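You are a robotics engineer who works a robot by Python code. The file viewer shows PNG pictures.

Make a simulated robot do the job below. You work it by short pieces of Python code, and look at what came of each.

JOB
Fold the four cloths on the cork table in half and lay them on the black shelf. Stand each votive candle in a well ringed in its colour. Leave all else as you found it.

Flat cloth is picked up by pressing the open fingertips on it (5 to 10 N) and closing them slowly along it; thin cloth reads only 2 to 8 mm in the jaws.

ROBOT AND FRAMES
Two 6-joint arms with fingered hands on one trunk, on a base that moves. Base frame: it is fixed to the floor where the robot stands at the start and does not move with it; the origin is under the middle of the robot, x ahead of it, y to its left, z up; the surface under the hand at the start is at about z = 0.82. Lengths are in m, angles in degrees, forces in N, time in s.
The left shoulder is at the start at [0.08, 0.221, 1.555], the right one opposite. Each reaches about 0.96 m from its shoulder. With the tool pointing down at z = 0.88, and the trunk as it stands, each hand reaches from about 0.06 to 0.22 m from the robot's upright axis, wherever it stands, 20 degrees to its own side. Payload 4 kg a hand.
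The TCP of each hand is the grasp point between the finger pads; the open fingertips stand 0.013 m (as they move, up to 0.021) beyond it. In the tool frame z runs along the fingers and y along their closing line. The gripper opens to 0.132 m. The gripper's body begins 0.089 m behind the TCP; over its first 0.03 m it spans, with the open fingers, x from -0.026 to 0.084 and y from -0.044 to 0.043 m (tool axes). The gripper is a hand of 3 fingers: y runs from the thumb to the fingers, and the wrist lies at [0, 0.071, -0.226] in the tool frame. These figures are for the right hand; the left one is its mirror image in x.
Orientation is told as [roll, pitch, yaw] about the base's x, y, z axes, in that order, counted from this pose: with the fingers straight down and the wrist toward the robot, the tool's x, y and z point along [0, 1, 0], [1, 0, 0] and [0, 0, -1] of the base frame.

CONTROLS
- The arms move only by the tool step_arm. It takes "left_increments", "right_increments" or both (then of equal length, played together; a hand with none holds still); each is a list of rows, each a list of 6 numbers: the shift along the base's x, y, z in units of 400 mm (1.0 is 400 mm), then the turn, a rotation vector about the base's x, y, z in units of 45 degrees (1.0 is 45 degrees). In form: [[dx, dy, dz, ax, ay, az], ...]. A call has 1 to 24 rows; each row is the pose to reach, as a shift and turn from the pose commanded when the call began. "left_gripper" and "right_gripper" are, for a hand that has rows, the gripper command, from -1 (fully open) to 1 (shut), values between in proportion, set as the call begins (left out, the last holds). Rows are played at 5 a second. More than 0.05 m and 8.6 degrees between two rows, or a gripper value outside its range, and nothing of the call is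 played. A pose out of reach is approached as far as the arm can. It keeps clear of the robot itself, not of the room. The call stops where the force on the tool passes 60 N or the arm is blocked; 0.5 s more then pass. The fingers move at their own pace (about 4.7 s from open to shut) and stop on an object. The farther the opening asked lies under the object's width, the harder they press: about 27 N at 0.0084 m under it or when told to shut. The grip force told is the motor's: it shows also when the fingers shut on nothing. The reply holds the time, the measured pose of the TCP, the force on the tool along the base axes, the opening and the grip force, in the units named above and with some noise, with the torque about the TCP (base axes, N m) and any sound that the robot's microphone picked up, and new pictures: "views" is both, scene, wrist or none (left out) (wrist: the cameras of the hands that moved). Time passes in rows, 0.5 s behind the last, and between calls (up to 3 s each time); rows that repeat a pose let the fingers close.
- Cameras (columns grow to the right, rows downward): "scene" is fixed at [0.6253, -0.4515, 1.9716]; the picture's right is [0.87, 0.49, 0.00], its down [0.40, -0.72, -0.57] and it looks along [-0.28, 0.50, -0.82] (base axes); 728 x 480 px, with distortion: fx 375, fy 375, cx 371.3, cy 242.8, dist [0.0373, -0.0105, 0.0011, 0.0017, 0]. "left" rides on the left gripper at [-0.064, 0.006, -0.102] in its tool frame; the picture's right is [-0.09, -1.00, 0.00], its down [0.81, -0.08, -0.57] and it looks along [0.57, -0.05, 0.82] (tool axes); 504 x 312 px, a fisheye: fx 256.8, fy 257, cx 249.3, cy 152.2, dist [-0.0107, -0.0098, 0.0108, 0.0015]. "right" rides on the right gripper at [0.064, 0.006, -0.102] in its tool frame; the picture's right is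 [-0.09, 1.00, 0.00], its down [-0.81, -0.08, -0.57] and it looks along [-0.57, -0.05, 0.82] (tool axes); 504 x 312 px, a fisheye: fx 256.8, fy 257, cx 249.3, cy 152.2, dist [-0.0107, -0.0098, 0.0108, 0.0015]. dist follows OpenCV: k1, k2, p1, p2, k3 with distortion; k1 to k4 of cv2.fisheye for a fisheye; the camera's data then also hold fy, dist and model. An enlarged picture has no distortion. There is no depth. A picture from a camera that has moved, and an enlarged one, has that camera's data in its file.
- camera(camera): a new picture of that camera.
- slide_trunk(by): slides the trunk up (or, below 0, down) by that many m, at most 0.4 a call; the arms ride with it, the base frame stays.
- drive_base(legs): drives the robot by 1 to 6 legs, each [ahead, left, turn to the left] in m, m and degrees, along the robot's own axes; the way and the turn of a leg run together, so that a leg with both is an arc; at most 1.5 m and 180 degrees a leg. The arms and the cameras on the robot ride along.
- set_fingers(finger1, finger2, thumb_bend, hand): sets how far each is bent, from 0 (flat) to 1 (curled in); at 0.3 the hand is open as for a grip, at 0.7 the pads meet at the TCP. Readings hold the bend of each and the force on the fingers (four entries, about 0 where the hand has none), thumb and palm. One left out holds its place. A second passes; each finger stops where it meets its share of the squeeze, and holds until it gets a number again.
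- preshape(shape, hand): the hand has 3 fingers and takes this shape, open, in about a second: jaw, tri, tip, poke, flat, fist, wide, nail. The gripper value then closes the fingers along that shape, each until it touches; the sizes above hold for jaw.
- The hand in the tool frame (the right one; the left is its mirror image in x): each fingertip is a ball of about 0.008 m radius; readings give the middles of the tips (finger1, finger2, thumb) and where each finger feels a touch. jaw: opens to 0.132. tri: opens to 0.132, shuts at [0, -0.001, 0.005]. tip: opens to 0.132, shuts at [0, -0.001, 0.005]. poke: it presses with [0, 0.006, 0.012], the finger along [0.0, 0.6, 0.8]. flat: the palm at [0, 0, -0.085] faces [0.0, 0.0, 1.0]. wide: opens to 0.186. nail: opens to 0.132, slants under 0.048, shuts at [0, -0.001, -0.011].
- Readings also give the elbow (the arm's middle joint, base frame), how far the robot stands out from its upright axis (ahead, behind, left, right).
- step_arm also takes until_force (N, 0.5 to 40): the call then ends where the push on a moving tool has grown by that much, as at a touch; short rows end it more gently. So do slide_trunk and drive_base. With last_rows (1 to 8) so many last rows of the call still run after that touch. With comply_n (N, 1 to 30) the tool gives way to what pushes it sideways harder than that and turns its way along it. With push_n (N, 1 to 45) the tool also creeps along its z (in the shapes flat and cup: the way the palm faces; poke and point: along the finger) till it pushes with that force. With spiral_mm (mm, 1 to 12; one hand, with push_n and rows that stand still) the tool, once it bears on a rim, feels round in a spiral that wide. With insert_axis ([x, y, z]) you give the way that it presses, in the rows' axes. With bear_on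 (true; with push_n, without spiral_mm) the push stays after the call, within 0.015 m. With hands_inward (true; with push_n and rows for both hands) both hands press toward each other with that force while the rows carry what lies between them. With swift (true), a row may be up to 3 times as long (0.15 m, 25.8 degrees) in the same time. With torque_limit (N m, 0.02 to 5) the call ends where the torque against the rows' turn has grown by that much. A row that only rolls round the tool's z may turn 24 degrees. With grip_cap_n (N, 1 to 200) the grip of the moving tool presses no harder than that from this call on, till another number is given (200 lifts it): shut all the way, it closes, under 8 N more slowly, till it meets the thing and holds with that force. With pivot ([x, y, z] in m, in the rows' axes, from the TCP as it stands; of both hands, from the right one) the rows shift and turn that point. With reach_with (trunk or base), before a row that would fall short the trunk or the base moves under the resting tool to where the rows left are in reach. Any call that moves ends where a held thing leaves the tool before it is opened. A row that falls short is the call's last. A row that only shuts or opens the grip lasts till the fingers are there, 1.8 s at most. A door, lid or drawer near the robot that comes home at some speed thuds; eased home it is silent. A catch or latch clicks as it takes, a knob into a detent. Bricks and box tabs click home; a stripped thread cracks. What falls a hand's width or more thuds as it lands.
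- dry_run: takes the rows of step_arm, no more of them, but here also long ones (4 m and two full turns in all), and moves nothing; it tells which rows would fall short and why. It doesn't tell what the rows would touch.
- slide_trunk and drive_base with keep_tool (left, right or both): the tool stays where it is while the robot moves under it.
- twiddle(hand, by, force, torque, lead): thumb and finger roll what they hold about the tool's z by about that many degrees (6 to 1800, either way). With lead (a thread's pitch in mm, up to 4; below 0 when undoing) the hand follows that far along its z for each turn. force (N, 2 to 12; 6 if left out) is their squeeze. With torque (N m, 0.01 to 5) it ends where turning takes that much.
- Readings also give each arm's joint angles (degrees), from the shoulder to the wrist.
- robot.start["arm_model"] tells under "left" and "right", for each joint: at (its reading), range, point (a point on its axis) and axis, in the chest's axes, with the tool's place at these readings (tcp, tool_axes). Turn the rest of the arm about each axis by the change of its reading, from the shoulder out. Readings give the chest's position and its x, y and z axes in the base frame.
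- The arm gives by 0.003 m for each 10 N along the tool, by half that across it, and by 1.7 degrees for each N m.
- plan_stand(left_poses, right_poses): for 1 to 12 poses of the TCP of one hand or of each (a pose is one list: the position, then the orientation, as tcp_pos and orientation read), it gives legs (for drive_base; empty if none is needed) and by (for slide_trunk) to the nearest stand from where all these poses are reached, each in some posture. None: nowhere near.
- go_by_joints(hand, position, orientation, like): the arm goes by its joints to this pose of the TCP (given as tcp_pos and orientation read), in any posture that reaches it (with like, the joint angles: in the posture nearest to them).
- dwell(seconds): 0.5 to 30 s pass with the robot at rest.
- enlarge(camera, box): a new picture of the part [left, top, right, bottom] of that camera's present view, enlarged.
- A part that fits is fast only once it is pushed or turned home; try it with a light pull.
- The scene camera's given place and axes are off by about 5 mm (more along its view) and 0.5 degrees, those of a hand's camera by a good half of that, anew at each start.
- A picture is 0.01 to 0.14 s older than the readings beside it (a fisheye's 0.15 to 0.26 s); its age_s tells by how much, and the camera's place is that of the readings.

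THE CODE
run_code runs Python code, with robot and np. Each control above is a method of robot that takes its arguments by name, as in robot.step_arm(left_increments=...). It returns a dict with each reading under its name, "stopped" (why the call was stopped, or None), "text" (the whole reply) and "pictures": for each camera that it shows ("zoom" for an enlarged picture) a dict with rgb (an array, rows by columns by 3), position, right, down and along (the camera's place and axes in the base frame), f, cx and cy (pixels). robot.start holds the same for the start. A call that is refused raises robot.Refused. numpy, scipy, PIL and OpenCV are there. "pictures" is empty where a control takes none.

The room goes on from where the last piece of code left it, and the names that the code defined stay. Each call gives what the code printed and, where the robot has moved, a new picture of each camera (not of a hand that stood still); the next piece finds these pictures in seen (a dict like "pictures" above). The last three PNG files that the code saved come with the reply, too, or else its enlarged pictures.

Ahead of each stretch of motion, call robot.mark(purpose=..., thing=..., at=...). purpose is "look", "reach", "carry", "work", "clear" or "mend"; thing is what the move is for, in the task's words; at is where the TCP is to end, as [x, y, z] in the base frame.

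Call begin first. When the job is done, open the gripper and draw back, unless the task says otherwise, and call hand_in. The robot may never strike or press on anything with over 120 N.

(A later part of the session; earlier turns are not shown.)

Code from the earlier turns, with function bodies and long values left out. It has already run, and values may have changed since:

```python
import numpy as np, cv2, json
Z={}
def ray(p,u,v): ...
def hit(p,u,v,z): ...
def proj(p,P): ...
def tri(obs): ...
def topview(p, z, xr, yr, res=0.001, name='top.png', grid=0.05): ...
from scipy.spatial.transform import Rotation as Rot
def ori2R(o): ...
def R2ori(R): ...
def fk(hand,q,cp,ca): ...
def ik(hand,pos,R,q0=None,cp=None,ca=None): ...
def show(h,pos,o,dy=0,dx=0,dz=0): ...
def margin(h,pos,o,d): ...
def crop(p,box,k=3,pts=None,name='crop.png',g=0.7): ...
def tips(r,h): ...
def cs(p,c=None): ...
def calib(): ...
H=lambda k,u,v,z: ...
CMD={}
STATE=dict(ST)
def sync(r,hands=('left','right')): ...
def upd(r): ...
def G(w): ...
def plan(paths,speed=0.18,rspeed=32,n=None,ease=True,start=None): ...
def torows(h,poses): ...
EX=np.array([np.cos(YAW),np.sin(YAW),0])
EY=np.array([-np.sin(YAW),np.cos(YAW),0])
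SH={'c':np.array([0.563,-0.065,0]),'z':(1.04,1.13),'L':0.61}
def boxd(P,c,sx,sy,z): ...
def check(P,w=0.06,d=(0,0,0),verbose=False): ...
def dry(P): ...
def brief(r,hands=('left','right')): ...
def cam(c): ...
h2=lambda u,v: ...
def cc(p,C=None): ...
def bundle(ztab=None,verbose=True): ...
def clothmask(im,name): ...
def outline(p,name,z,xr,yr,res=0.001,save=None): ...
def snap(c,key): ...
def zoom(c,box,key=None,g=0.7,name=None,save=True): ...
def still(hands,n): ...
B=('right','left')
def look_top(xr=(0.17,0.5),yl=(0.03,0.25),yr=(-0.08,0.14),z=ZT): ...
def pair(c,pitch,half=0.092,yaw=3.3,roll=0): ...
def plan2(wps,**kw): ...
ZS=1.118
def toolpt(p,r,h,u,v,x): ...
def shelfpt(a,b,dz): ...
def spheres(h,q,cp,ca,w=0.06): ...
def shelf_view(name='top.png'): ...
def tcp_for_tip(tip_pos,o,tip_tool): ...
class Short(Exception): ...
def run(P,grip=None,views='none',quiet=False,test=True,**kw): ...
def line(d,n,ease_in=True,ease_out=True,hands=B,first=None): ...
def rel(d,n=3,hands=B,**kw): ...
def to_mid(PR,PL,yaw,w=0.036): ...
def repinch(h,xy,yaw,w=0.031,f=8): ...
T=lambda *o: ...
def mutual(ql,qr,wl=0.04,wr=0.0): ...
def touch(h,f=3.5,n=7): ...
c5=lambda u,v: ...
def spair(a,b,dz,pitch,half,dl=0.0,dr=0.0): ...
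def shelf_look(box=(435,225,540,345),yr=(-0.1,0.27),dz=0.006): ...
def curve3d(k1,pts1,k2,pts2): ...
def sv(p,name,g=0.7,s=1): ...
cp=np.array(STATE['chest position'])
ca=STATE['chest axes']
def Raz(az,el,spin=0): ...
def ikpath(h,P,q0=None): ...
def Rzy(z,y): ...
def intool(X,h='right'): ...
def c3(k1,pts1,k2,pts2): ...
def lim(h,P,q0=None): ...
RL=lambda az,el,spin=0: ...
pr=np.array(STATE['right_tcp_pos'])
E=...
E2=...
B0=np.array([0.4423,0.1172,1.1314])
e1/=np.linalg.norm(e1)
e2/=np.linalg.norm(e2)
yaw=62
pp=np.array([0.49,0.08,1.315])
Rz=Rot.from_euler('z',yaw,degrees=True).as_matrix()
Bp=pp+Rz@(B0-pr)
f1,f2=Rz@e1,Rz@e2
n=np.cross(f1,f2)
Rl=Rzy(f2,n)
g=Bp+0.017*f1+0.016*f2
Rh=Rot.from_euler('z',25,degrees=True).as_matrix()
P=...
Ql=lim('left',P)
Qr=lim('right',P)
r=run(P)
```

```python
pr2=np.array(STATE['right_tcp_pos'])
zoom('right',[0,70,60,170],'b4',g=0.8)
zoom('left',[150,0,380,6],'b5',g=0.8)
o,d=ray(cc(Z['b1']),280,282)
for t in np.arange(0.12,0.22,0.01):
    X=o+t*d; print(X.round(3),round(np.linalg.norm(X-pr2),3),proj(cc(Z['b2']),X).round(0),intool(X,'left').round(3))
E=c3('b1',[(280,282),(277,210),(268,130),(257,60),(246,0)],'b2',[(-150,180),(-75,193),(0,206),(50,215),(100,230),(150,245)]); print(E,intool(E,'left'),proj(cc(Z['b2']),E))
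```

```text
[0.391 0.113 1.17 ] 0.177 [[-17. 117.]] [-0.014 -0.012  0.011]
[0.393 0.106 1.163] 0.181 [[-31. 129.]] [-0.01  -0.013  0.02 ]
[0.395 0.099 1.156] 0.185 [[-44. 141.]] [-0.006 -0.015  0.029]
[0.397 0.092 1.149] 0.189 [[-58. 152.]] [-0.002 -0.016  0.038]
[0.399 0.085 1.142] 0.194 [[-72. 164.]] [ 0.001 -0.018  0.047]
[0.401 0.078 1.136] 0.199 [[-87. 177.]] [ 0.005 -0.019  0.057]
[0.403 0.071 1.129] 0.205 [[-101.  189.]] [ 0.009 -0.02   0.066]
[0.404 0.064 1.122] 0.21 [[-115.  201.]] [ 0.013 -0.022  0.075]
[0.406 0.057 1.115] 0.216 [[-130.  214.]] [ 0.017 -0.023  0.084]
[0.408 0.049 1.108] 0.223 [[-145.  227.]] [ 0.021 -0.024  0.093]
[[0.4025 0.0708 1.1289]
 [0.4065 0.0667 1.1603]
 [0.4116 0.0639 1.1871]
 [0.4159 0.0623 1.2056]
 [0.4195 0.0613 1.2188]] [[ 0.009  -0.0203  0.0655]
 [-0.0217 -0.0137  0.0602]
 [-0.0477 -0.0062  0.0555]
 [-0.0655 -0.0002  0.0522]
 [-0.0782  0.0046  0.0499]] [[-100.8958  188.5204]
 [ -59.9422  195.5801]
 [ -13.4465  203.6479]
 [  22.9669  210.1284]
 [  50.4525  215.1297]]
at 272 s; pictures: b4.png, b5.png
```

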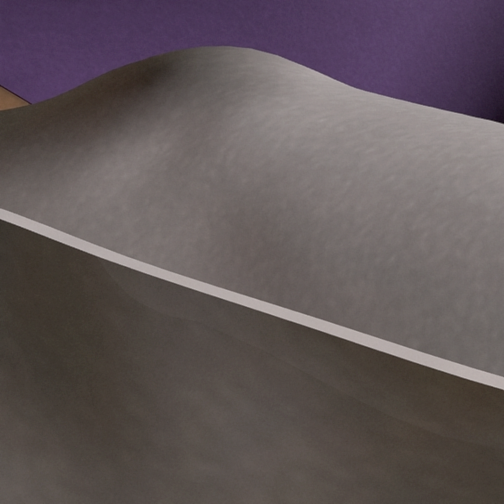

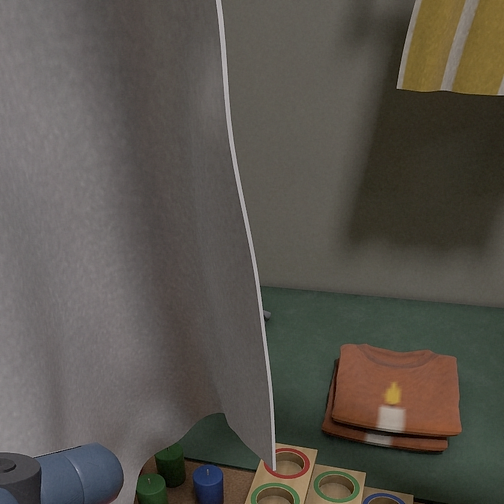

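```python
Rc=CMD['left'][1]; pc=CMD['left'][0]
f1=Rc@np.array([-0.97,0.19,-0.14]); f1/=np.linalg.norm(f1); f2=Rc@np.array([-0.1,0.12,0.98]); f2-=(f2@f1)*f1; f2/=np.linalg.norm(f2)
Rl=np.c_[-f1,np.cross(f2,-f1),f2]; Bp=np.array([0.4022,0.0725,1.1305]); g=Bp+0.017*f1+0.016*f2
P=plan({'left':[(g-0.04*f2,Rl)]},speed=0.08); lim('left',P)
r=run(P)
zoom('left',[130,0,380,200],'b6',g=0.8)
```

```text
left err 0.0 elbow 102.0 106.0 q5 -109.0 -94.0 q4 74.0 83.0 maxstep 5.0 end [ -9. -11.   0. 102.  83. -94.  10.]
t 275.0 stopped None
  left [0.3943, 0.0912, 1.1519] [-78.5, 1.7, 27.7] F [-1.4, -0.2, -2.6] w 0.0452 gf 0.0 ff [0.1, 0.0, 0.1, 0.0, 0.0, 0.0] | cmd [0.3933 0.0905 1.152 ]
at 275 s; pictures: scene, left, b6.png
```

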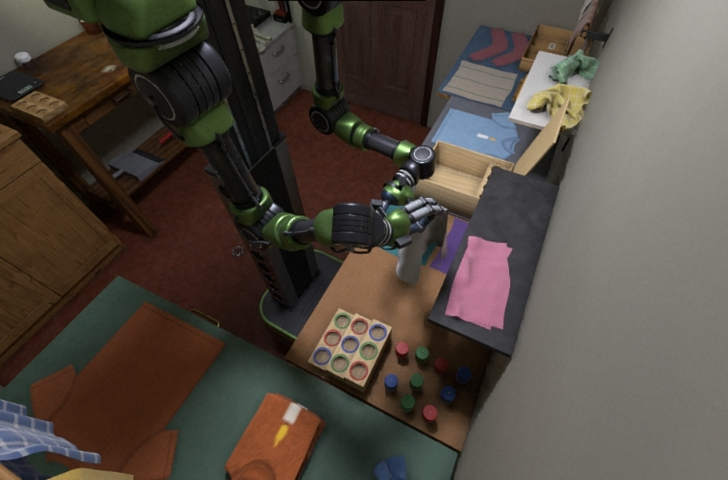

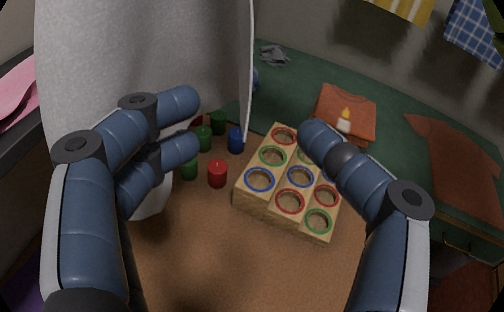

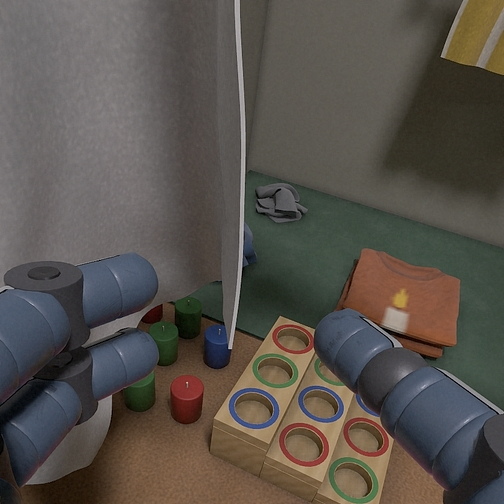

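```python
Bn=T(('b1',280,282),('b6',231,349)); print(Bn,intool(Bn[0],'left'))
E=c3('b6',[(231,349),(238,300),(241,240),(243,170),(241,100)],'b1',[(280,282),(277,210),(268,130),(257,60),(246,0)]); print(intool(E,'left'))
```

```text
(array([0.4009, 0.0761, 1.1332]), [0.0006332779131943756, 0.000633277913194485]) [ 0.0151 -0.0006  0.0199]
[[ 0.0151 -0.0006  0.0199]
 [ 0.0012 -0.0016  0.0286]
 [-0.0202 -0.0004  0.0261]
 [-0.0396  0.0011  0.0269]
 [-0.0561  0.0034  0.0263]]
at 275 s; pictures: none, as the robot has not moved
```

```python
Rm=CMD['left'][1]; tgt=CMD['left'][0]+Rm@np.array([0.0,0.0,0.040])
r=run(plan({'left':[(tgt,Rm)]},speed=0.08),quiet=True)
r=run(still(['left'],1),grip=1); print(r['left_fingertips'])
zoom('left',[170,60,330,220],'b7',g=0.7)
zoom('right',[170,60,330,220],'b8',g=0.7)
```

```text
t 279.8 stopped None
  left [0.4124, 0.0569, 1.1441] [-78.5, 1.7, 27.7] F [-1.6, 0.1, -3.0] w 0.0 gf 26.7 ff [0.0, 0.1, 0.0, 0.0, 0.1, 0.0] | cmd [0.4114 0.0558 1.1439]
[[-0.0116, 0.0033, 0.0058], [0.0112, 0.0042, 0.0049], [0.0, -0.0029, 0.0043]]
at 280 s; pictures: scene, left, b7.png, b8.png
```

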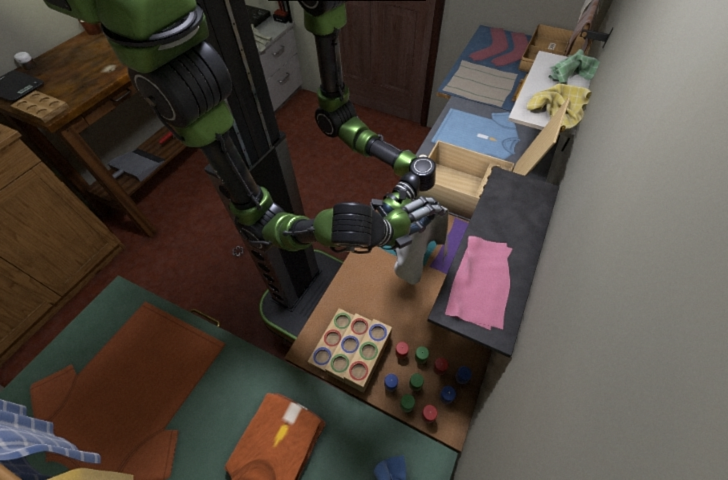

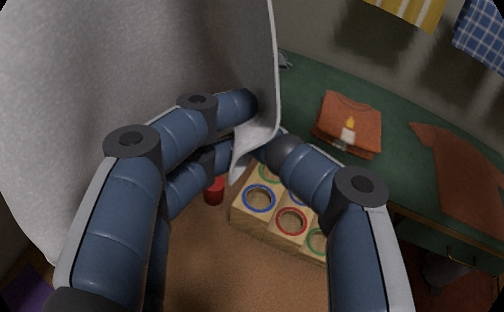

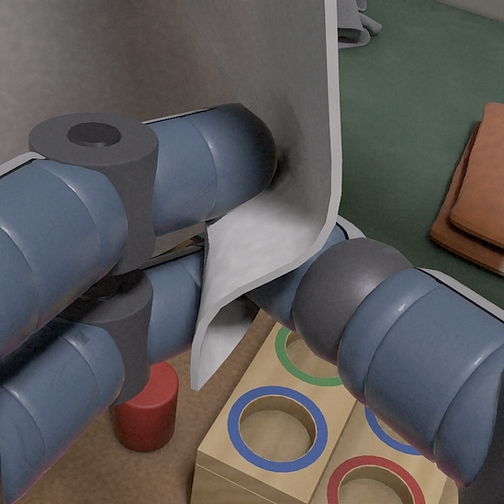

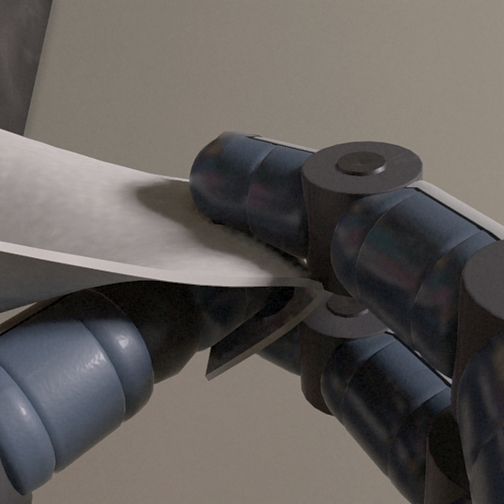

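```python
W=spair(-0.012,0.42,0.265,-80,0.095); print(W)
P=plan({'right':[([0.495,0.11,1.335],[0,-82,38]),([0.505,0.16,1.36],[0,-81,18]),W['right']],
        'left':[([0.435,0.18,1.172],RL(-42,-10,20)),([0.478,0.308,1.25],RL(-20,-10,55)),W['left']]},speed=0.14,rspeed=32)
Ql=lim('left',P); Qr=lim('right',P); print(len(Ql),min(mutual(a,b,0,0) for a,b in zip(Ql,Qr)))
print(np.round([np.linalg.norm(a[0]-b[0]) for a,b in zip(P['left'],P['right'])],3)); check(P,0)
print(robot.dry_run(**{h+'_increments':torows(h,p[:24]) for h,p in P.items()})['text'])
```

```text
{'right': (array([0.5333, 0.2468, 1.383 ]), [0, -80, 3.3]), 'left': (array([0.5224, 0.4365, 1.383 ]), [0, -80, 3.3])}
left err 0.0 elbow 99.0 142.0 q5 -106.0 -85.0 q4 8.0 82.0 maxstep 5.0 end [  14.    4.    0.  142.    8. -106.   -6.]
right err 0.0 elbow 117.0 139.0 q5 -105.0 -95.0 q4 -29.0 40.0 maxstep 6.0 end [ -49.   21.    0.  117.  -29. -105.   30.]
20 (0.014, 'cam', 'cam')
[0.189 0.187 0.186 0.186 0.186 0.188 0.188 0.188 0.187 0.187 0.186 0.186 0.187 0.187 0.187 0.187 0.187 0.188 0.189 0.19 ]
right 20 rows; err 0.0000 0.0 wristmargin 9.6 {'shelf': (0.162, 0.0, 'thumb'), 'box': (0.456, 19.0, 'thumb'), 'wall': (0.201, 19.0, 'fing')} q end [ -49.   21.    0.  117.  -29. -105.   30.]
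left 20 rows; err 0.0000 0.0 wristmargin 9.3 {'shelf': (0.101, 6.0, 'fing'), 'box': (0.212, 3.0, 'wrist'), 'wall': (0.201, 19.0, 'fing')} q end [  14.    4.    0.  142.    8. -106.   -6.]
every row is in reach
left fingertips at the last pose, as now bent (base frame): [[0.531, 0.425, 1.386], [0.529, 0.449, 1.386], [0.527, 0.437, 1.38]]
right fingertips at the last pose, as now bent (base frame): [[0.538, 0.259, 1.384], [0.54, 0.235, 1.383], [0.535, 0.247, 1.383]]
at 282 s; pictures: scene
```

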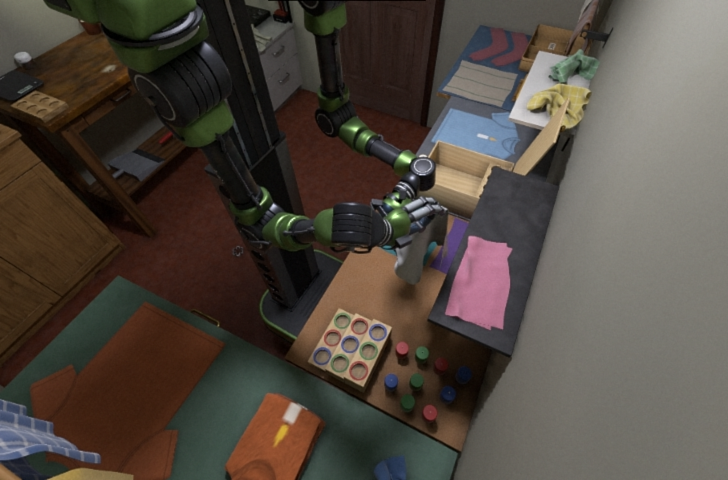

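```python
W=spair(-0.012,0.42,0.265,-80,0.097)
P=plan({'right':[([0.488,0.11,1.335],[0,-82,38]),([0.492,0.16,1.365],[0,-82,18]),W['right']],
        'left':[([0.428,0.18,1.172],RL(-42,-10,20)),([0.466,0.310,1.256],RL(-20,-10,55)),W['left']]},speed=0.14,rspeed=32)
robot.mark(purpose='carry',thing='white cloth',at=W['left'][0].tolist())
r=run(P); print(r['right_fingertips'],r['left_fingertips'])
robot.dwell(seconds=0.6)
zoom('left',[400,0,504,312],'c1',g=0.8)
zoom('right',[0,0,100,312],'c2',g=0.8)
zoom('scene',[420,130,560,270],'c3',g=0.8)
```

```text
t 286.9 stopped None
  right [0.5331, 0.245, 1.3821] [-0.4, -79.9, 3.7] F [-4.4, -1.3, -0.4] w 0.0 gf 27.4 ff [0.1, 0.0, 0.0, 0.0, 0.0, 0.1] | cmd [0.5334 0.2448 1.383 ]
  left [0.5234, 0.4389, 1.3838] [-1.1, -79.8, 4.4] F [-1.5, 1.2, -1.6] w 0.0 gf 26.8 ff [0.0, 0.0, 0.1, 0.0, 0.0, 0.1] | cmd [0.5223 0.4385 1.383 ]
[[0.0122, 0.0029, 0.0057], [-0.0118, 0.0007, 0.0067], [-0.0004, 0.0008, 0.0012]] [[-0.0116, 0.0033, 0.0058], [0.0112, 0.0042, 0.0049], [-0.0003, -0.0006, 0.003]]
at 288 s; pictures: scene, right, left, c1.png, c2.png, c3.png
```

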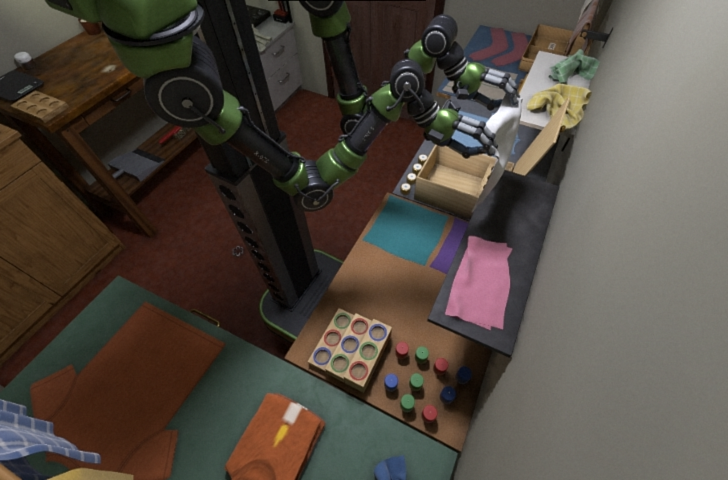

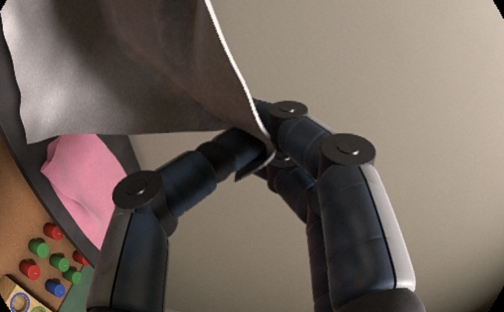

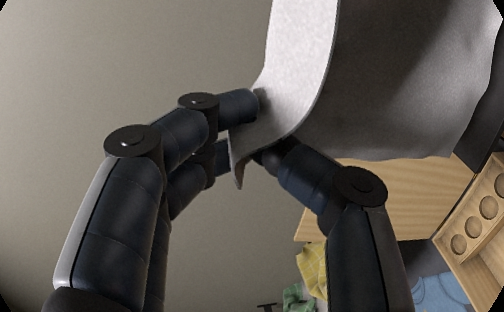

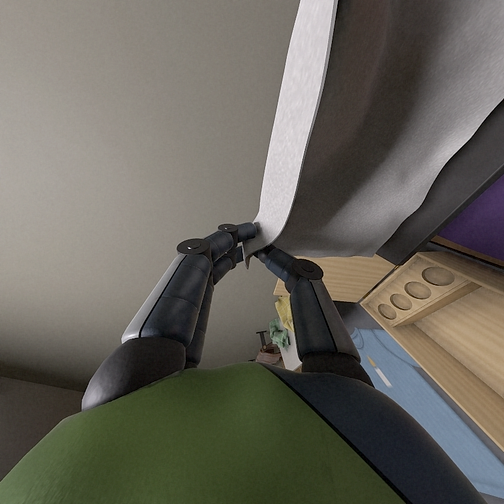

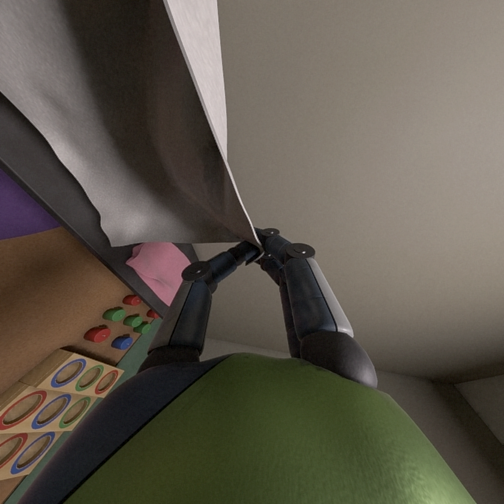

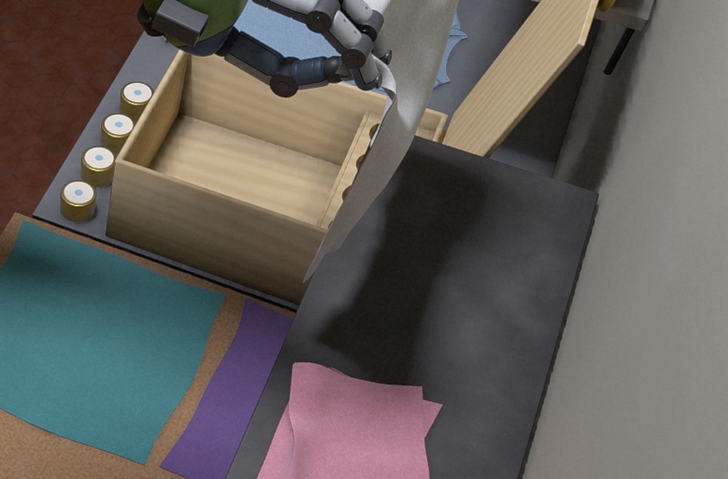

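```python
def sh(X): 
    X=np.array(X); v=X-SH['c']; return np.array([v@EX,v@EY,X[2]-ZS]).round(4)
Xr=T(('c2',112,246),('c3',304,282)); print(Xr,sh(Xr[0]))
zoom('left',[380,0,504,60],'c4',g=0.8)
zoom('right',[0,0,120,60],'c5',g=0.8)
zoom('scene',[440,60,560,200],'c6',g=0.8)
o,d=ray(cc(Z['c1']),375,256)
for t in np.arange(0.24,0.32,0.01): print(sh(o+t*d))
```

```text
(array([0.5438, 0.2359, 1.1733]), [0.0004664382863206573, 0.0004664382863208201]) [-0.0021  0.3135  0.0553]
[-0.0075  0.5399  0.0844]
[-0.0034  0.5433  0.076 ]
[0.0007 0.5467 0.0675]
[0.0048 0.5501 0.059 ]
[0.0089 0.5535 0.0506]
[0.013  0.5569 0.0421]
[0.0171 0.5603 0.0336]
[0.0212 0.5638 0.0252]
[0.0253 0.5672 0.0167]
at 288 s; pictures: c4.png, c5.png, c6.png
```

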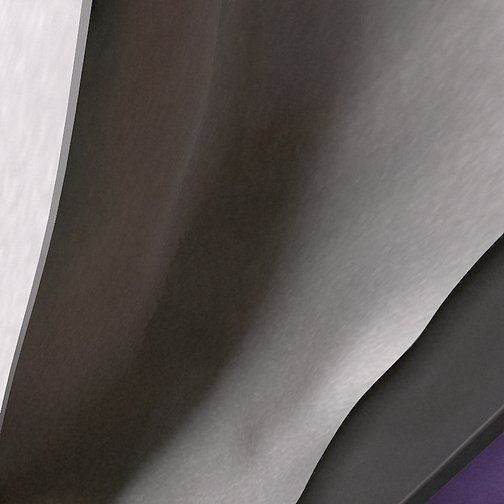

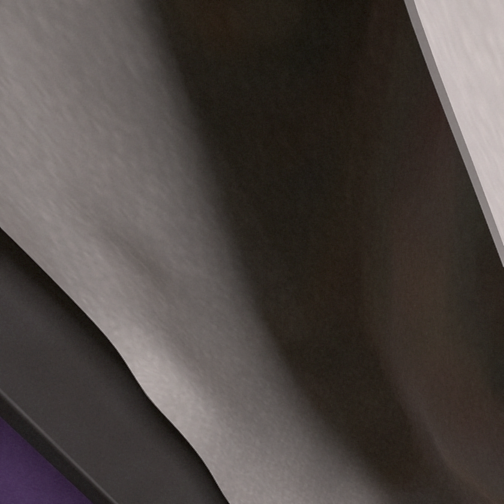

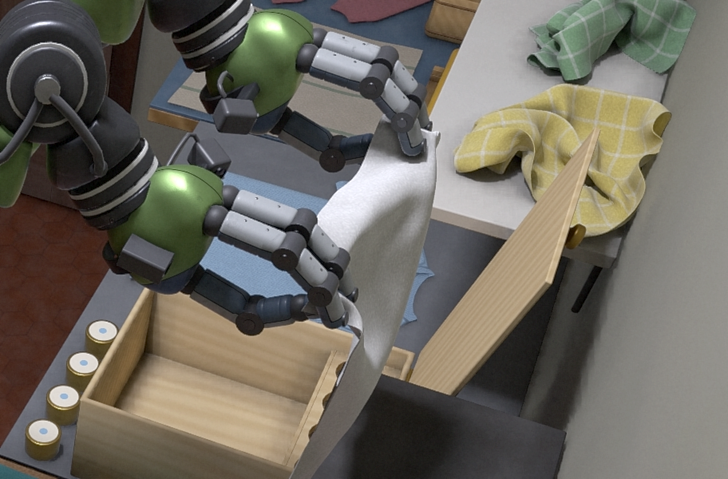

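```python
Em=c3('c4',[(504,233),(420,340),(350,410)],'c5',[(-150,90),(0,228),(110,335),(150,400),(228,504)]); print([sh(x) for x in Em])
def seq(ws): return {h:[w[h] for w in ws] for h in B}
bc=0.413
P=plan(seq([spair(0.000,0.415,0.222,-75,0.100),spair(0.04,bc,0.193,-69,0.101),spair(0.088,bc,0.15,-62,0.101),spair(0.135,bc,0.103,-55,0.101)]),speed=0.08)
Ql=lim('left',P); Qr=lim('right',P); check(P,0); print(min(mutual(a,b,0,0) for a,b in zip(Ql,Qr)))
print(robot.dry_run(**{h+'_increments':torows(h,p[:24]) for h,p in P.items()})['text'])
```

```text
[array([-0.0173,  0.4037,  0.117 ]), array([-0.0335,  0.4294,  0.1464]), array([-0.0024,  0.4369,  0.0909])]
left err 0.0 elbow 98.0 141.0 q5 -107.0 -105.0 q4 2.0 8.0 maxstep 4.0 end [  10.   22.    0.   98.    2. -105.   -6.]
right err 0.0 elbow 75.0 117.0 q5 -105.0 -98.0 q4 -29.0 -8.0 maxstep 4.0 end [-33.  37.   0.  75.  -8. -98.  28.]
right 17 rows; err 0.0000 0.0 wristmargin 9.6 {'shelf': (0.068, 16.0, 'thumb'), 'box': (0.357, 16.0, 'thumb'), 'wall': (0.052, 16.0, 'fing')} q end [-33.  36.   0.  76.  -8. -99.  28.]
left 17 rows; err 0.0000 0.0 wristmargin 7.7 {'shelf': (0.068, 16.0, 'thumb'), 'box': (0.247, 16.0, 'thumb'), 'wall': (0.052, 16.0, 'fing')} q end [   9.   22.    0.   98.    2. -105.   -6.]
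(0.019, 'cam', 'cam')
every row is in reach
left fingertips at the last pose, as now bent (base frame): [[0.678, 0.433, 1.221], [0.676, 0.457, 1.222], [0.672, 0.445, 1.219]]
right fingertips at the last pose, as now bent (base frame): [[0.686, 0.255, 1.22], [0.687, 0.231, 1.217], [0.682, 0.242, 1.22]]
at 288 s; pictures: scene
```

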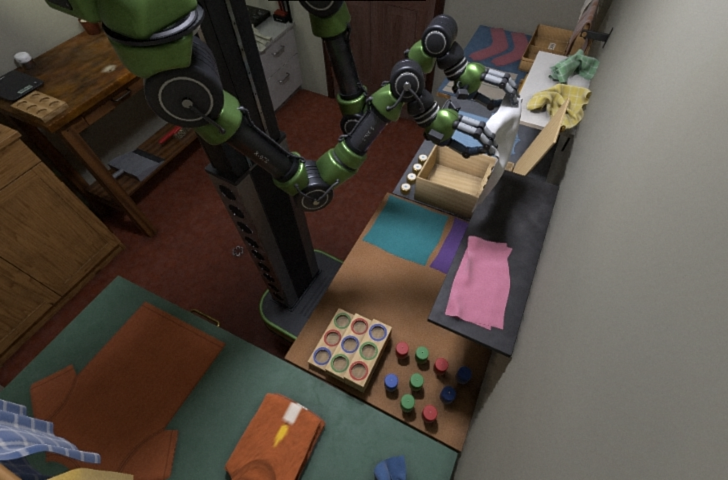

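```python
P=plan(seq([spair(0.008,0.415,0.222,-75,0.100),spair(0.044,bc,0.193,-69,0.101),spair(0.09,bc,0.15,-62,0.101),spair(0.135,bc,0.103,-55,0.101)]),speed=0.08)
robot.mark(purpose='work',thing='white cloth: lay its lower half on the black shelf',at=P['left'][-1][0].tolist())
r=run(P); print(r['right_fingertips'],r['left_fingertips'])
zoom('left',[400,0,504,312],'c1',g=0.8)
zoom('right',[0,0,100,312],'c2',g=0.8)
zoom('scene',[460,130,580,250],'c3',g=0.8)
```

```text
t 292.0 stopped None
  right [0.6808, 0.2424, 1.2198] [-0.2, -55.1, 3.5] F [-2.9, -1.5, 0.4] w 0.0 gf 27.0 ff [0.1, 0.0, 0.0, 0.1, 0.1, 0.0] | cmd [0.6808 0.2423 1.221 ]
  left [0.6707, 0.4453, 1.2216] [0.0, -55.1, 3.6] F [-0.6, 0.5, -0.6] w 0.0 gf 27.1 ff [0.0, 0.0, 0.0, 0.0, 0.1, 0.0] | cmd [0.6692 0.4439 1.221 ]
[[0.0122, 0.0029, 0.0057], [-0.0114, 0.0021, 0.0061], [-0.0004, 0.0008, 0.0012]] [[-0.0117, 0.0047, 0.0057], [0.0112, 0.0042, 0.0049], [-0.0005, -0.0007, 0.0021]]
at 292 s; pictures: scene, right, left, c1.png, c2.png, c3.png
```

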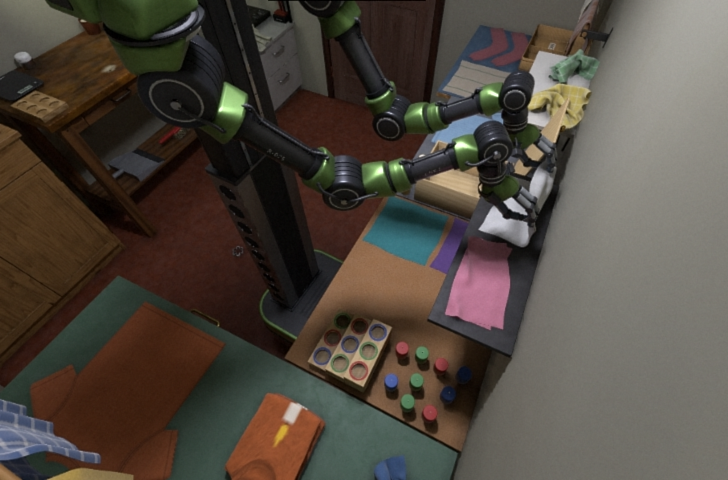

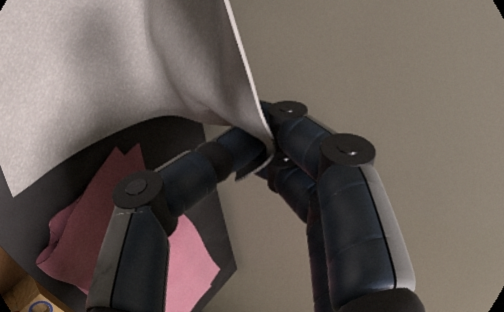

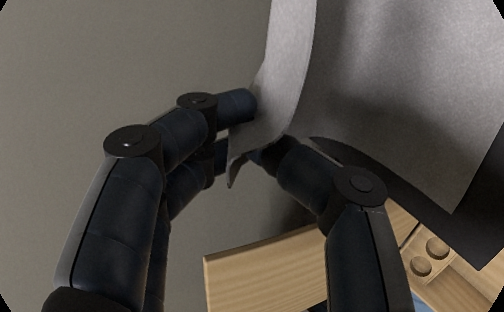

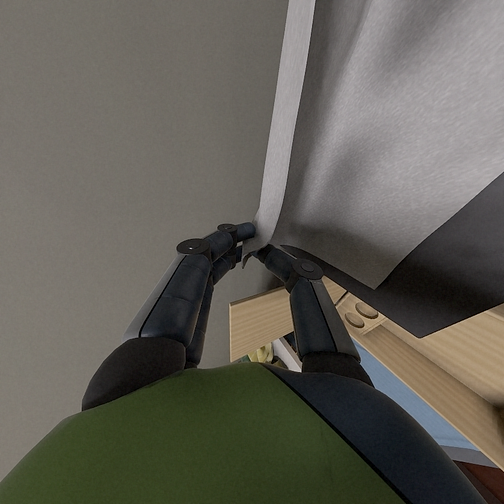

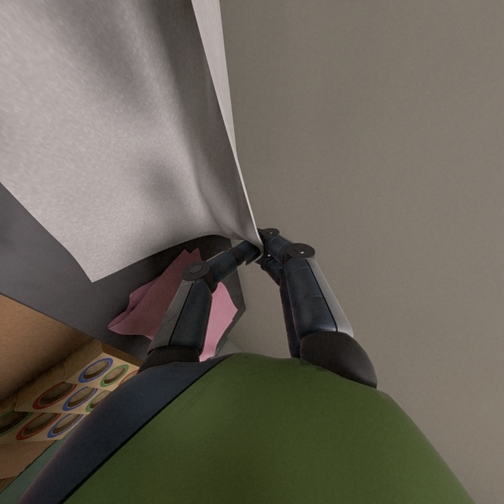

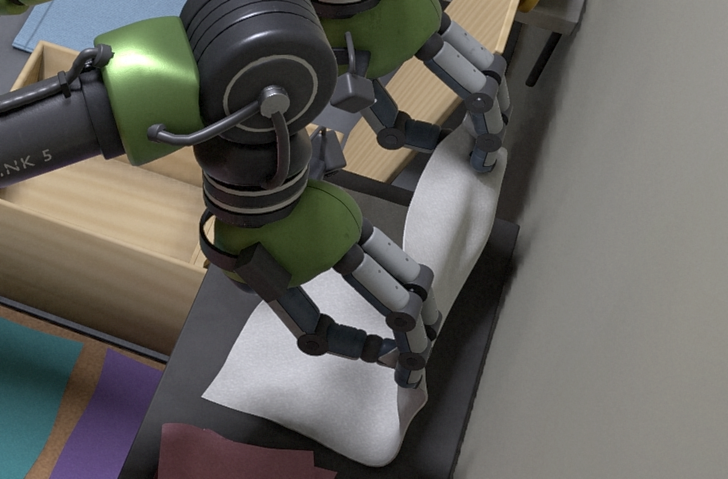

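```python
hz=lambda k,u,v,z=ZS+0.003: sh(hit(cc(Z[k]),u,v,z))
print('R corner',hz('c2',91,282),hz('c3',202,397)); print('L corner',hz('c1',374,290))
print('shelf FL corner',hz('c1',420,336,ZS))
print('R side',[hz('c2',*p) for p in [(130,264),(165,248),(200,236)]]); print('L side',[hz('c1',*p) for p in [(340,270),(310,254),(281,245)]])
print('front edge',hz('c2',0,183),hz('c2',45,230),hz('c1',504,172),hz('c1',440,225))
for h in B: print(h,sh(STATE[h+'_tcp_pos']))
```

```text
R corner [0.0294 0.307  0.003 ] [0.0309 0.3091 0.003 ]
L corner [0.044  0.5475 0.003 ]
shelf FL corner [-0.0006  0.5658  0.    ]
R side [array([0.0575, 0.3067, 0.003 ]), array([0.0925, 0.306 , 0.003 ]), array([0.1409, 0.2994, 0.003 ])]
L side [array([0.0786, 0.5477, 0.003 ]), array([0.1201, 0.5504, 0.003 ]), array([0.1746, 0.5658, 0.003 ])]
front edge [0.0391 0.3829 0.003 ] [0.0361 0.3547 0.003 ] [0.0447 0.4428 0.003 ] [0.0465 0.4749 0.003 ]
right [0.135  0.3121 0.1018]
left [0.1366 0.5153 0.1036]
at 292 s; pictures: none, as the robot has not moved
```

```python
bc=0.4215
P=plan(seq([spair(0.115,0.416,0.083,-52,0.101,dl=0.005),spair(0.084,0.42,0.052,-47,0.1015,dl=0.010),spair(0.052,bc,0.027,-43,0.102,dl=0.012)]),speed=0.07)
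Ql=lim('left',P); Qr=lim('right',P); check(P,0)
robot.mark(purpose='work',thing='white cloth: fold the upper half onto the lower',at=P['left'][-1][0].tolist())
r=run(P); print(r['right_fingertips'],r['left_fingertips'])
zoom('left',[150,0,504,312],'c1',g=0.8)
zoom('right',[0,0,350,312],'c2',g=0.8)
zoom('scene',[460,140,570,250],'c3',g=0.8)
```

```text
left err 0.0 elbow 98.0 99.0 q5 -112.0 -105.0 q4 1.0 2.0 maxstep 1.0 end [  11.   15.    0.   99.    1. -112.   -8.]
right err 0.0 elbow 75.0 79.0 q5 -106.0 -99.0 q4 -8.0 -2.0 maxstep 1.0 end [ -36.   29.    0.   79.   -2. -106.   32.]
right 11 rows; err 0.0000 0.0 wristmargin 8.5 {'shelf': (0.006, 9.0, 'thumb'), 'box': (0.311, 10.0, 'thumb'), 'wall': (0.055, 0.0, 'fing')} q end [ -36.   29.    0.   80.   -2. -106.   32.]
left 11 rows; err 0.0000 0.0 wristmargin 3.1 {'shelf': (0.004, 10.0, 'thumb'), 'box': (0.183, 10.0, 'thumb'), 'wall': (0.054, 0.0, 'fing')} q end [  11.   15.    0.  100.    1. -112.   -8.]
t 295.3 stopped None
  right [0.5975, 0.245, 1.1443] [-0.2, -42.9, 3.4] F [-1.8, -0.7, -0.1] w 0.0 gf 27.6 ff [0.0, 0.0, 0.0, 0.0, 0.0, 0.0] | cmd [0.5975 0.245  1.145 ]
  left [0.5994, 0.4497, 1.1455] [-0.4, -43.0, 3.5] F [-0.7, -0.4, -0.2] w 0.0 gf 26.8 ff [0.0, 0.0, 0.1, 0.2, 0.1, 0.0] | cmd [0.5978 0.4493 1.145 ]
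[[0.0122, 0.0029, 0.0057], [-0.0116, 0.0009, 0.0061], [-0.0004, 0.0008, 0.0012]] [[-0.0117, 0.0047, 0.0057], [0.0118, 0.0048, 0.0048], [-0.0003, 0.0, 0.0017]]
at 296 s; pictures: scene, right, left, c1.png, c2.png, c3.png
```

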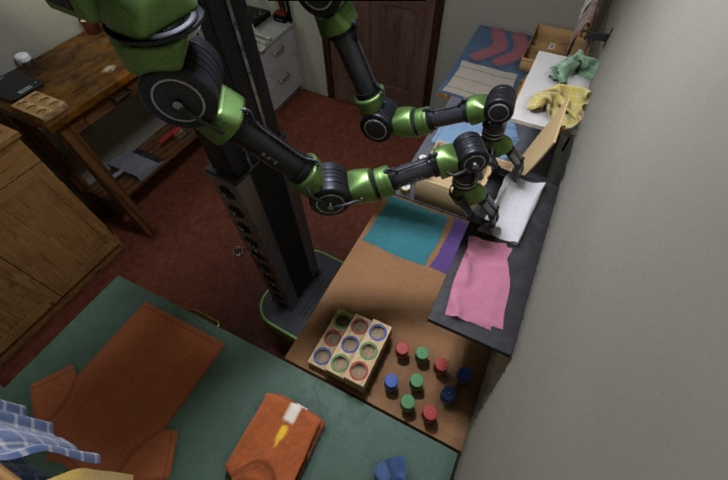

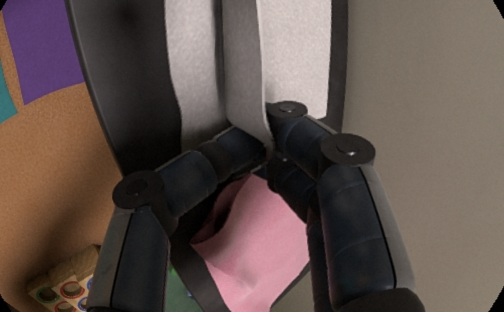

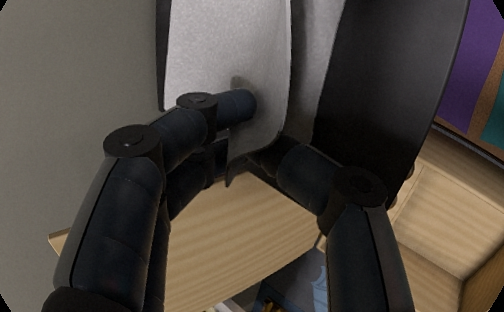

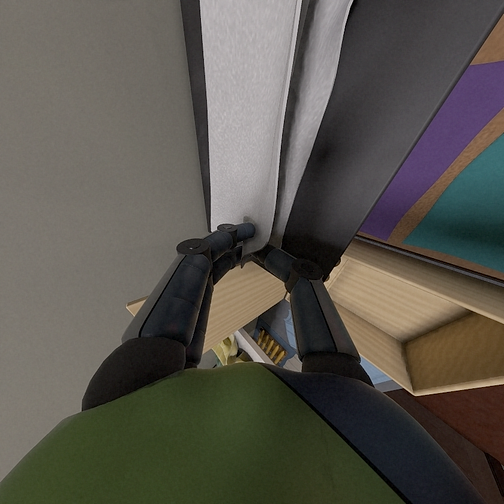

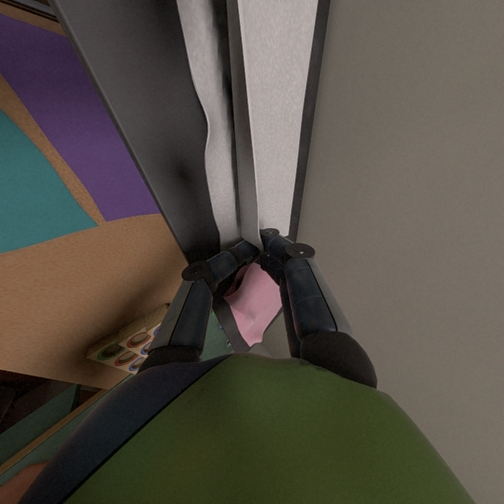

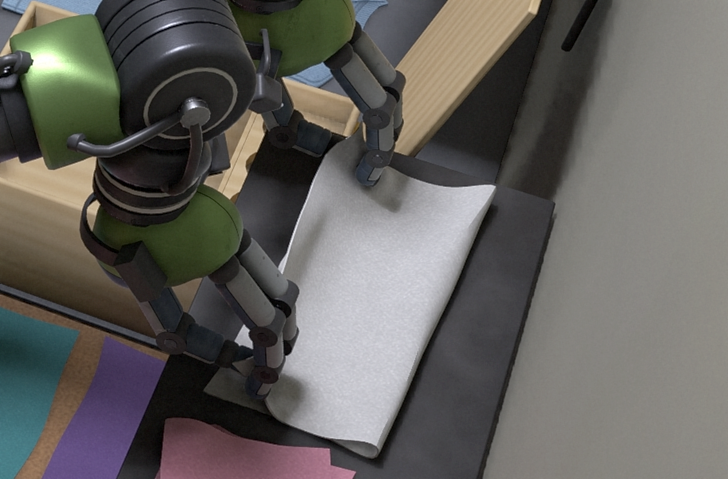

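```python
print('R lower corner',hz('c3',204,391)); print('lower front edge (R cam)',[hz('c2',*p) for p in [(220,250),(205,160),(198,90),(177,0)]]); print('lower front edge (L cam)',[hz('c1',*p) for p in [(282,240),(310,150),(330,95),(352,0)]])
print('fold R bottom',hz('c3',376,456),' top',hz('c3',372,443,ZS+0.02),'fold L top',hz('c3',495,186,ZS+0.02))
print('fold L top tri',sh(T(('c3',495,186),('c1',211,230))[0]))
print('upper edge',[sh(x) for x in c3('c3',[(326,152),(312,190),(296,228),(284,262)],'c1',[(270,240),(277,200),(285,120),(293,60),(300,0),(315,-120)])])
```

```text
R lower corner [0.0286 0.3067 0.003 ]
lower front edge (R cam) [array([0.0314, 0.3158, 0.003 ]), array([0.0403, 0.3916, 0.003 ]), array([0.0472, 0.4248, 0.003 ]), array([0.0467, 0.4511, 0.003 ])]
lower front edge (L cam) [array([0.0464, 0.5188, 0.003 ]), array([0.0447, 0.4504, 0.003 ]), array([0.0426, 0.4278, 0.003 ]), array([0.0456, 0.4017, 0.003 ])]
fold R bottom [0.1394 0.3052 0.003 ]  top [0.1328 0.2999 0.02  ] fold L top [0.1557 0.5483 0.02  ]
fold L top tri [0.1556 0.5472 0.0192]
upper edge [array([0.0421, 0.5067, 0.0376]), array([0.0442, 0.4771, 0.0323]), array([0.0437, 0.4289, 0.0423]), array([0.0466, 0.4027, 0.0379])]
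at 296 s; pictures: none, as the robot has not moved
```

```python
robot.mark(purpose='clear',thing='white cloth',at=shelfpt(-0.03,0.53,0.05).tolist())
P=plan(seq([spair(0.052,bc,0.033,-43.5,0.1025,dl=0.012)]),n=6,ease=False)
P2=plan(seq([spair(0.03,bc,0.034,-44,0.106,dl=0.012),spair(-0.005,bc,0.04,-45,0.108,dl=0.012),spair(-0.04,bc,0.055,-47,0.108,dl=0.006)]),speed=0.08,start={h:P[h][-1] for h in B})
PP={h:P[h]+P2[h] for h in B}; lim('left',PP); check(PP,0.028)
r=run(PP,grip=G(0.028))
zoom('left',[150,0,504,312],'c1',g=0.8)
zoom('right',[0,0,350,312],'c2',g=0.8)
zoom('scene',[460,150,570,260],'c3',g=0.8)
```

```text
left err 0.0006 elbow 100.0 122.0 q5 -115.0 -112.0 q4 1.0 2.0 maxstep 3.0 end [  15.    1.    0.  122.    2. -115.  -11.]
right 15 rows; err 0.0000 0.0 wristmargin 1.2 {'shelf': (0.0, 0.0, 'thumb'), 'box': (0.311, 0.0, 'thumb'), 'wall': (0.124, 0.0, 'fing')} q end [ -43.   17.    0.  102.   -6. -114.   37.]
left 15 rows; err 0.0007 0.4 wristmargin 0.0 {'shelf': (0.0, 0.0, 'thumb'), 'box': (0.179, 0.0, 'thumb'), 'wall': (0.112, 0.0, 'fing')} q end [  15.    0.    0.  122.    2. -115.  -10.]
Traceback (most recent call last):
  File "code150", line 6, in <module>
    r=run(PP,grip=G(0.028))
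  File "code42", line 11, in run
    if 'every row is in reach' not in t: raise Short(t)
                                         ^^^^^^^^^^^^^^
Short: left hand would fall short: row 10, 11, 12, 13, 14, 15 (row 10: joint 5 at its end (1 is at the shoulder); short by 0.008 m and 0.0 degrees; no clear posture reaches the last pose from here; it does with the base -0.1 m ahead and 0.0 to the left; it does with the tool turned by [8.0, -10.0, 8.0] degrees about the base axes; with reach_with the robot looks for a place from which the rows are in reach)
left fingertips at the last pose, as now bent (base frame): [[0.509, 0.439, 1.173], [0.507, 0.463, 1.174], [0.502, 0.45, 1.172]]
right fingertips at the last pose, as now bent (base frame): [[0.511, 0.246, 1.171], [0.512, 0.222, 1.169], [0.507, 0.234, 1.172]]
at 297 s; pictures: scene
```

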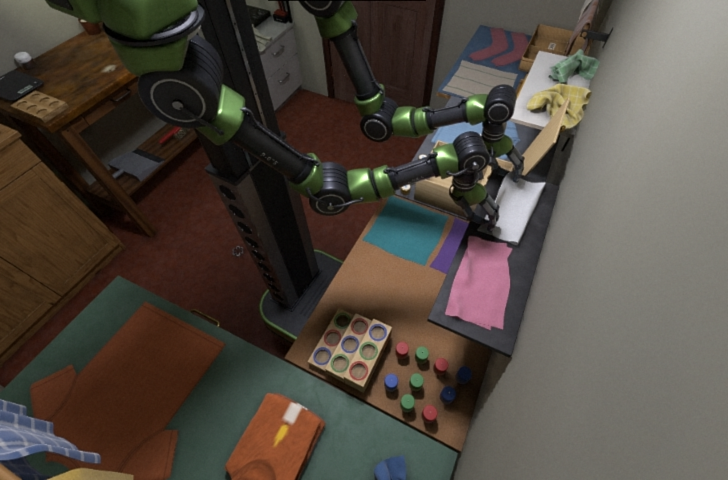

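```python
P=plan(seq([spair(0.049,bc,0.035,-45,0.1025,dl=0.012)]),n=6,ease=False)
P2=plan(seq([spair(0.028,bc,0.037,-47,0.106,dl=0.012),spair(-0.005,bc,0.042,-50,0.108,dl=0.012),spair(-0.04,bc,0.052,-53,0.108,dl=0.006)]),speed=0.08,start={h:P[h][-1] for h in B})
PP={h:P[h]+P2[h] for h in B}; lim('left',PP); check(PP,0.026)
r=run(PP,grip=G(0.026))
zoom('left',[150,0,504,312],'c1',g=0.8)
zoom('right',[0,0,350,312],'c2',g=0.8)
zoom('scene',[460,150,570,260],'c3',g=0.8)
```

```text
left err 0.0 elbow 100.0 123.0 q5 -112.0 -107.0 q4 1.0 4.0 maxstep 3.0 end [  15.   -3.    0.  123.    4. -107.  -11.]
right 15 rows; err 0.0000 0.0 wristmargin 7.6 {'shelf': (0.001, 0.0, 'thumb'), 'box': (0.311, 0.0, 'thumb'), 'wall': (0.125, 0.0, 'fing')} q end [ -44.   14.    0.  104.  -10. -107.   38.]
left 15 rows; err 0.0000 0.0 wristmargin 3.2 {'shelf': (0.001, 0.0, 'thumb'), 'box': (0.18, 0.0, 'thumb'), 'wall': (0.113, 0.0, 'fing')} q end [  15.   -3.    0.  123.    3. -107.  -11.]
t 300.5 stopped None
  right [0.5062, 0.2336, 1.1698] [0.0, -52.9, 3.3] F [-2.2, -1.4, 0.0] w 0.0265 gf 0.0 ff [0.0, 0.1, 0.0, 0.1, 0.0, 0.0] | cmd [0.506  0.2337 1.17  ]
  left [0.5006, 0.4496, 1.1704] [-0.1, -52.6, 3.5] F [-0.2, 0.7, -0.9] w 0.0282 gf 0.1 ff [0.1, 0.0, 0.0, 0.0, 0.0, 0.0] | cmd [0.4996 0.4497 1.17  ]
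at 300 s; pictures: scene, right, left, c1.png, c2.png, c3.png
```

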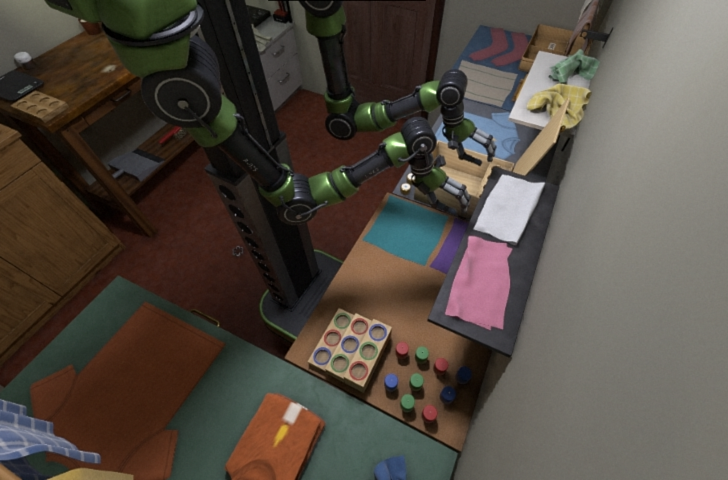

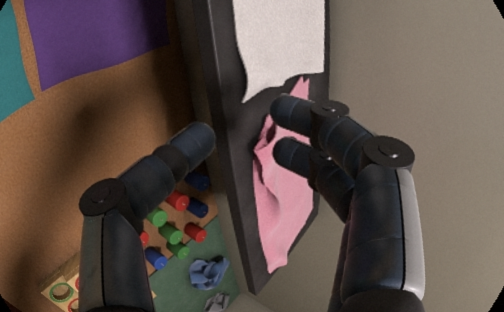

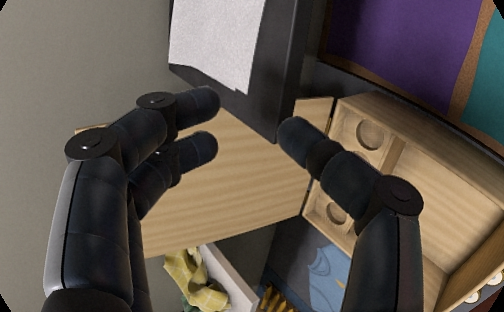

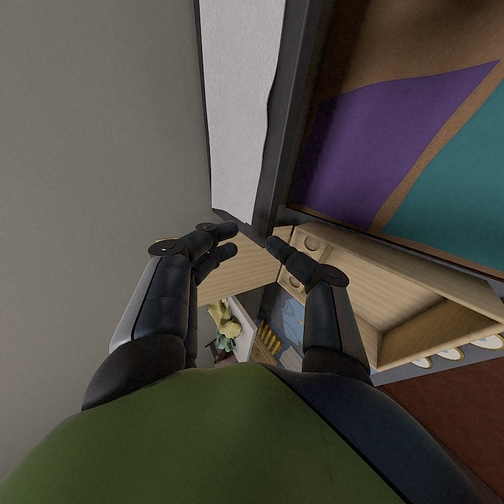

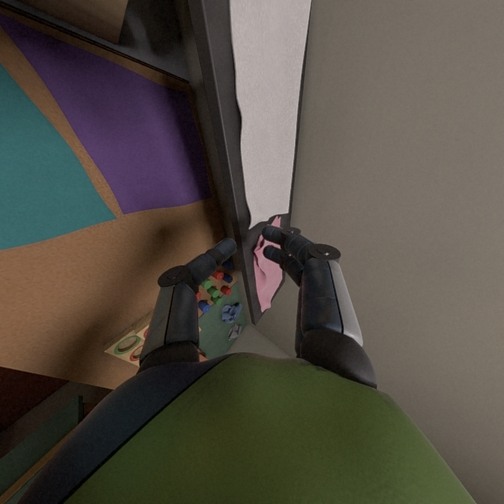

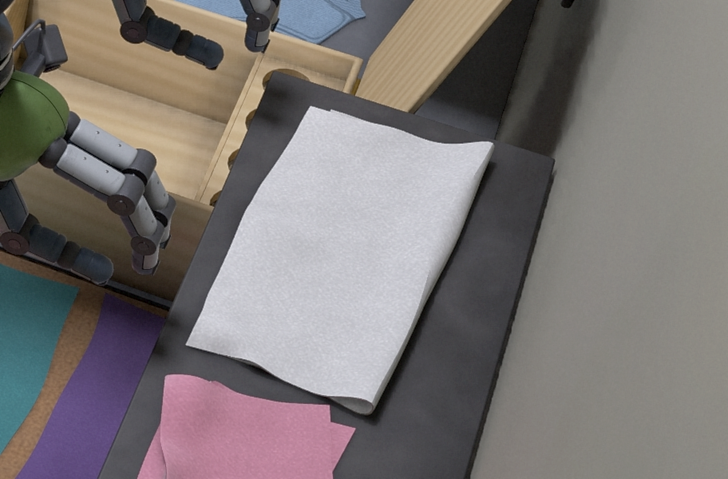

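```python
zoom('scene',[425,225,535,335],'d1',g=0.9)
zoom('right',[230,60,330,280],'d2',g=0.7)
zoom('scene',[355,185,475,285],'d3',g=0.8)
print('white corners',hz('c3',186,346,ZS+0.005),hz('c3',310,107,ZS+0.005),hz('c3',331,108))
```

```text
white corners [0.018  0.3014 0.005 ] [0.0331 0.5425 0.005 ] [0.0468 0.5503 0.003 ]
at 300 s; pictures: d1.png, d2.png, d3.png
```

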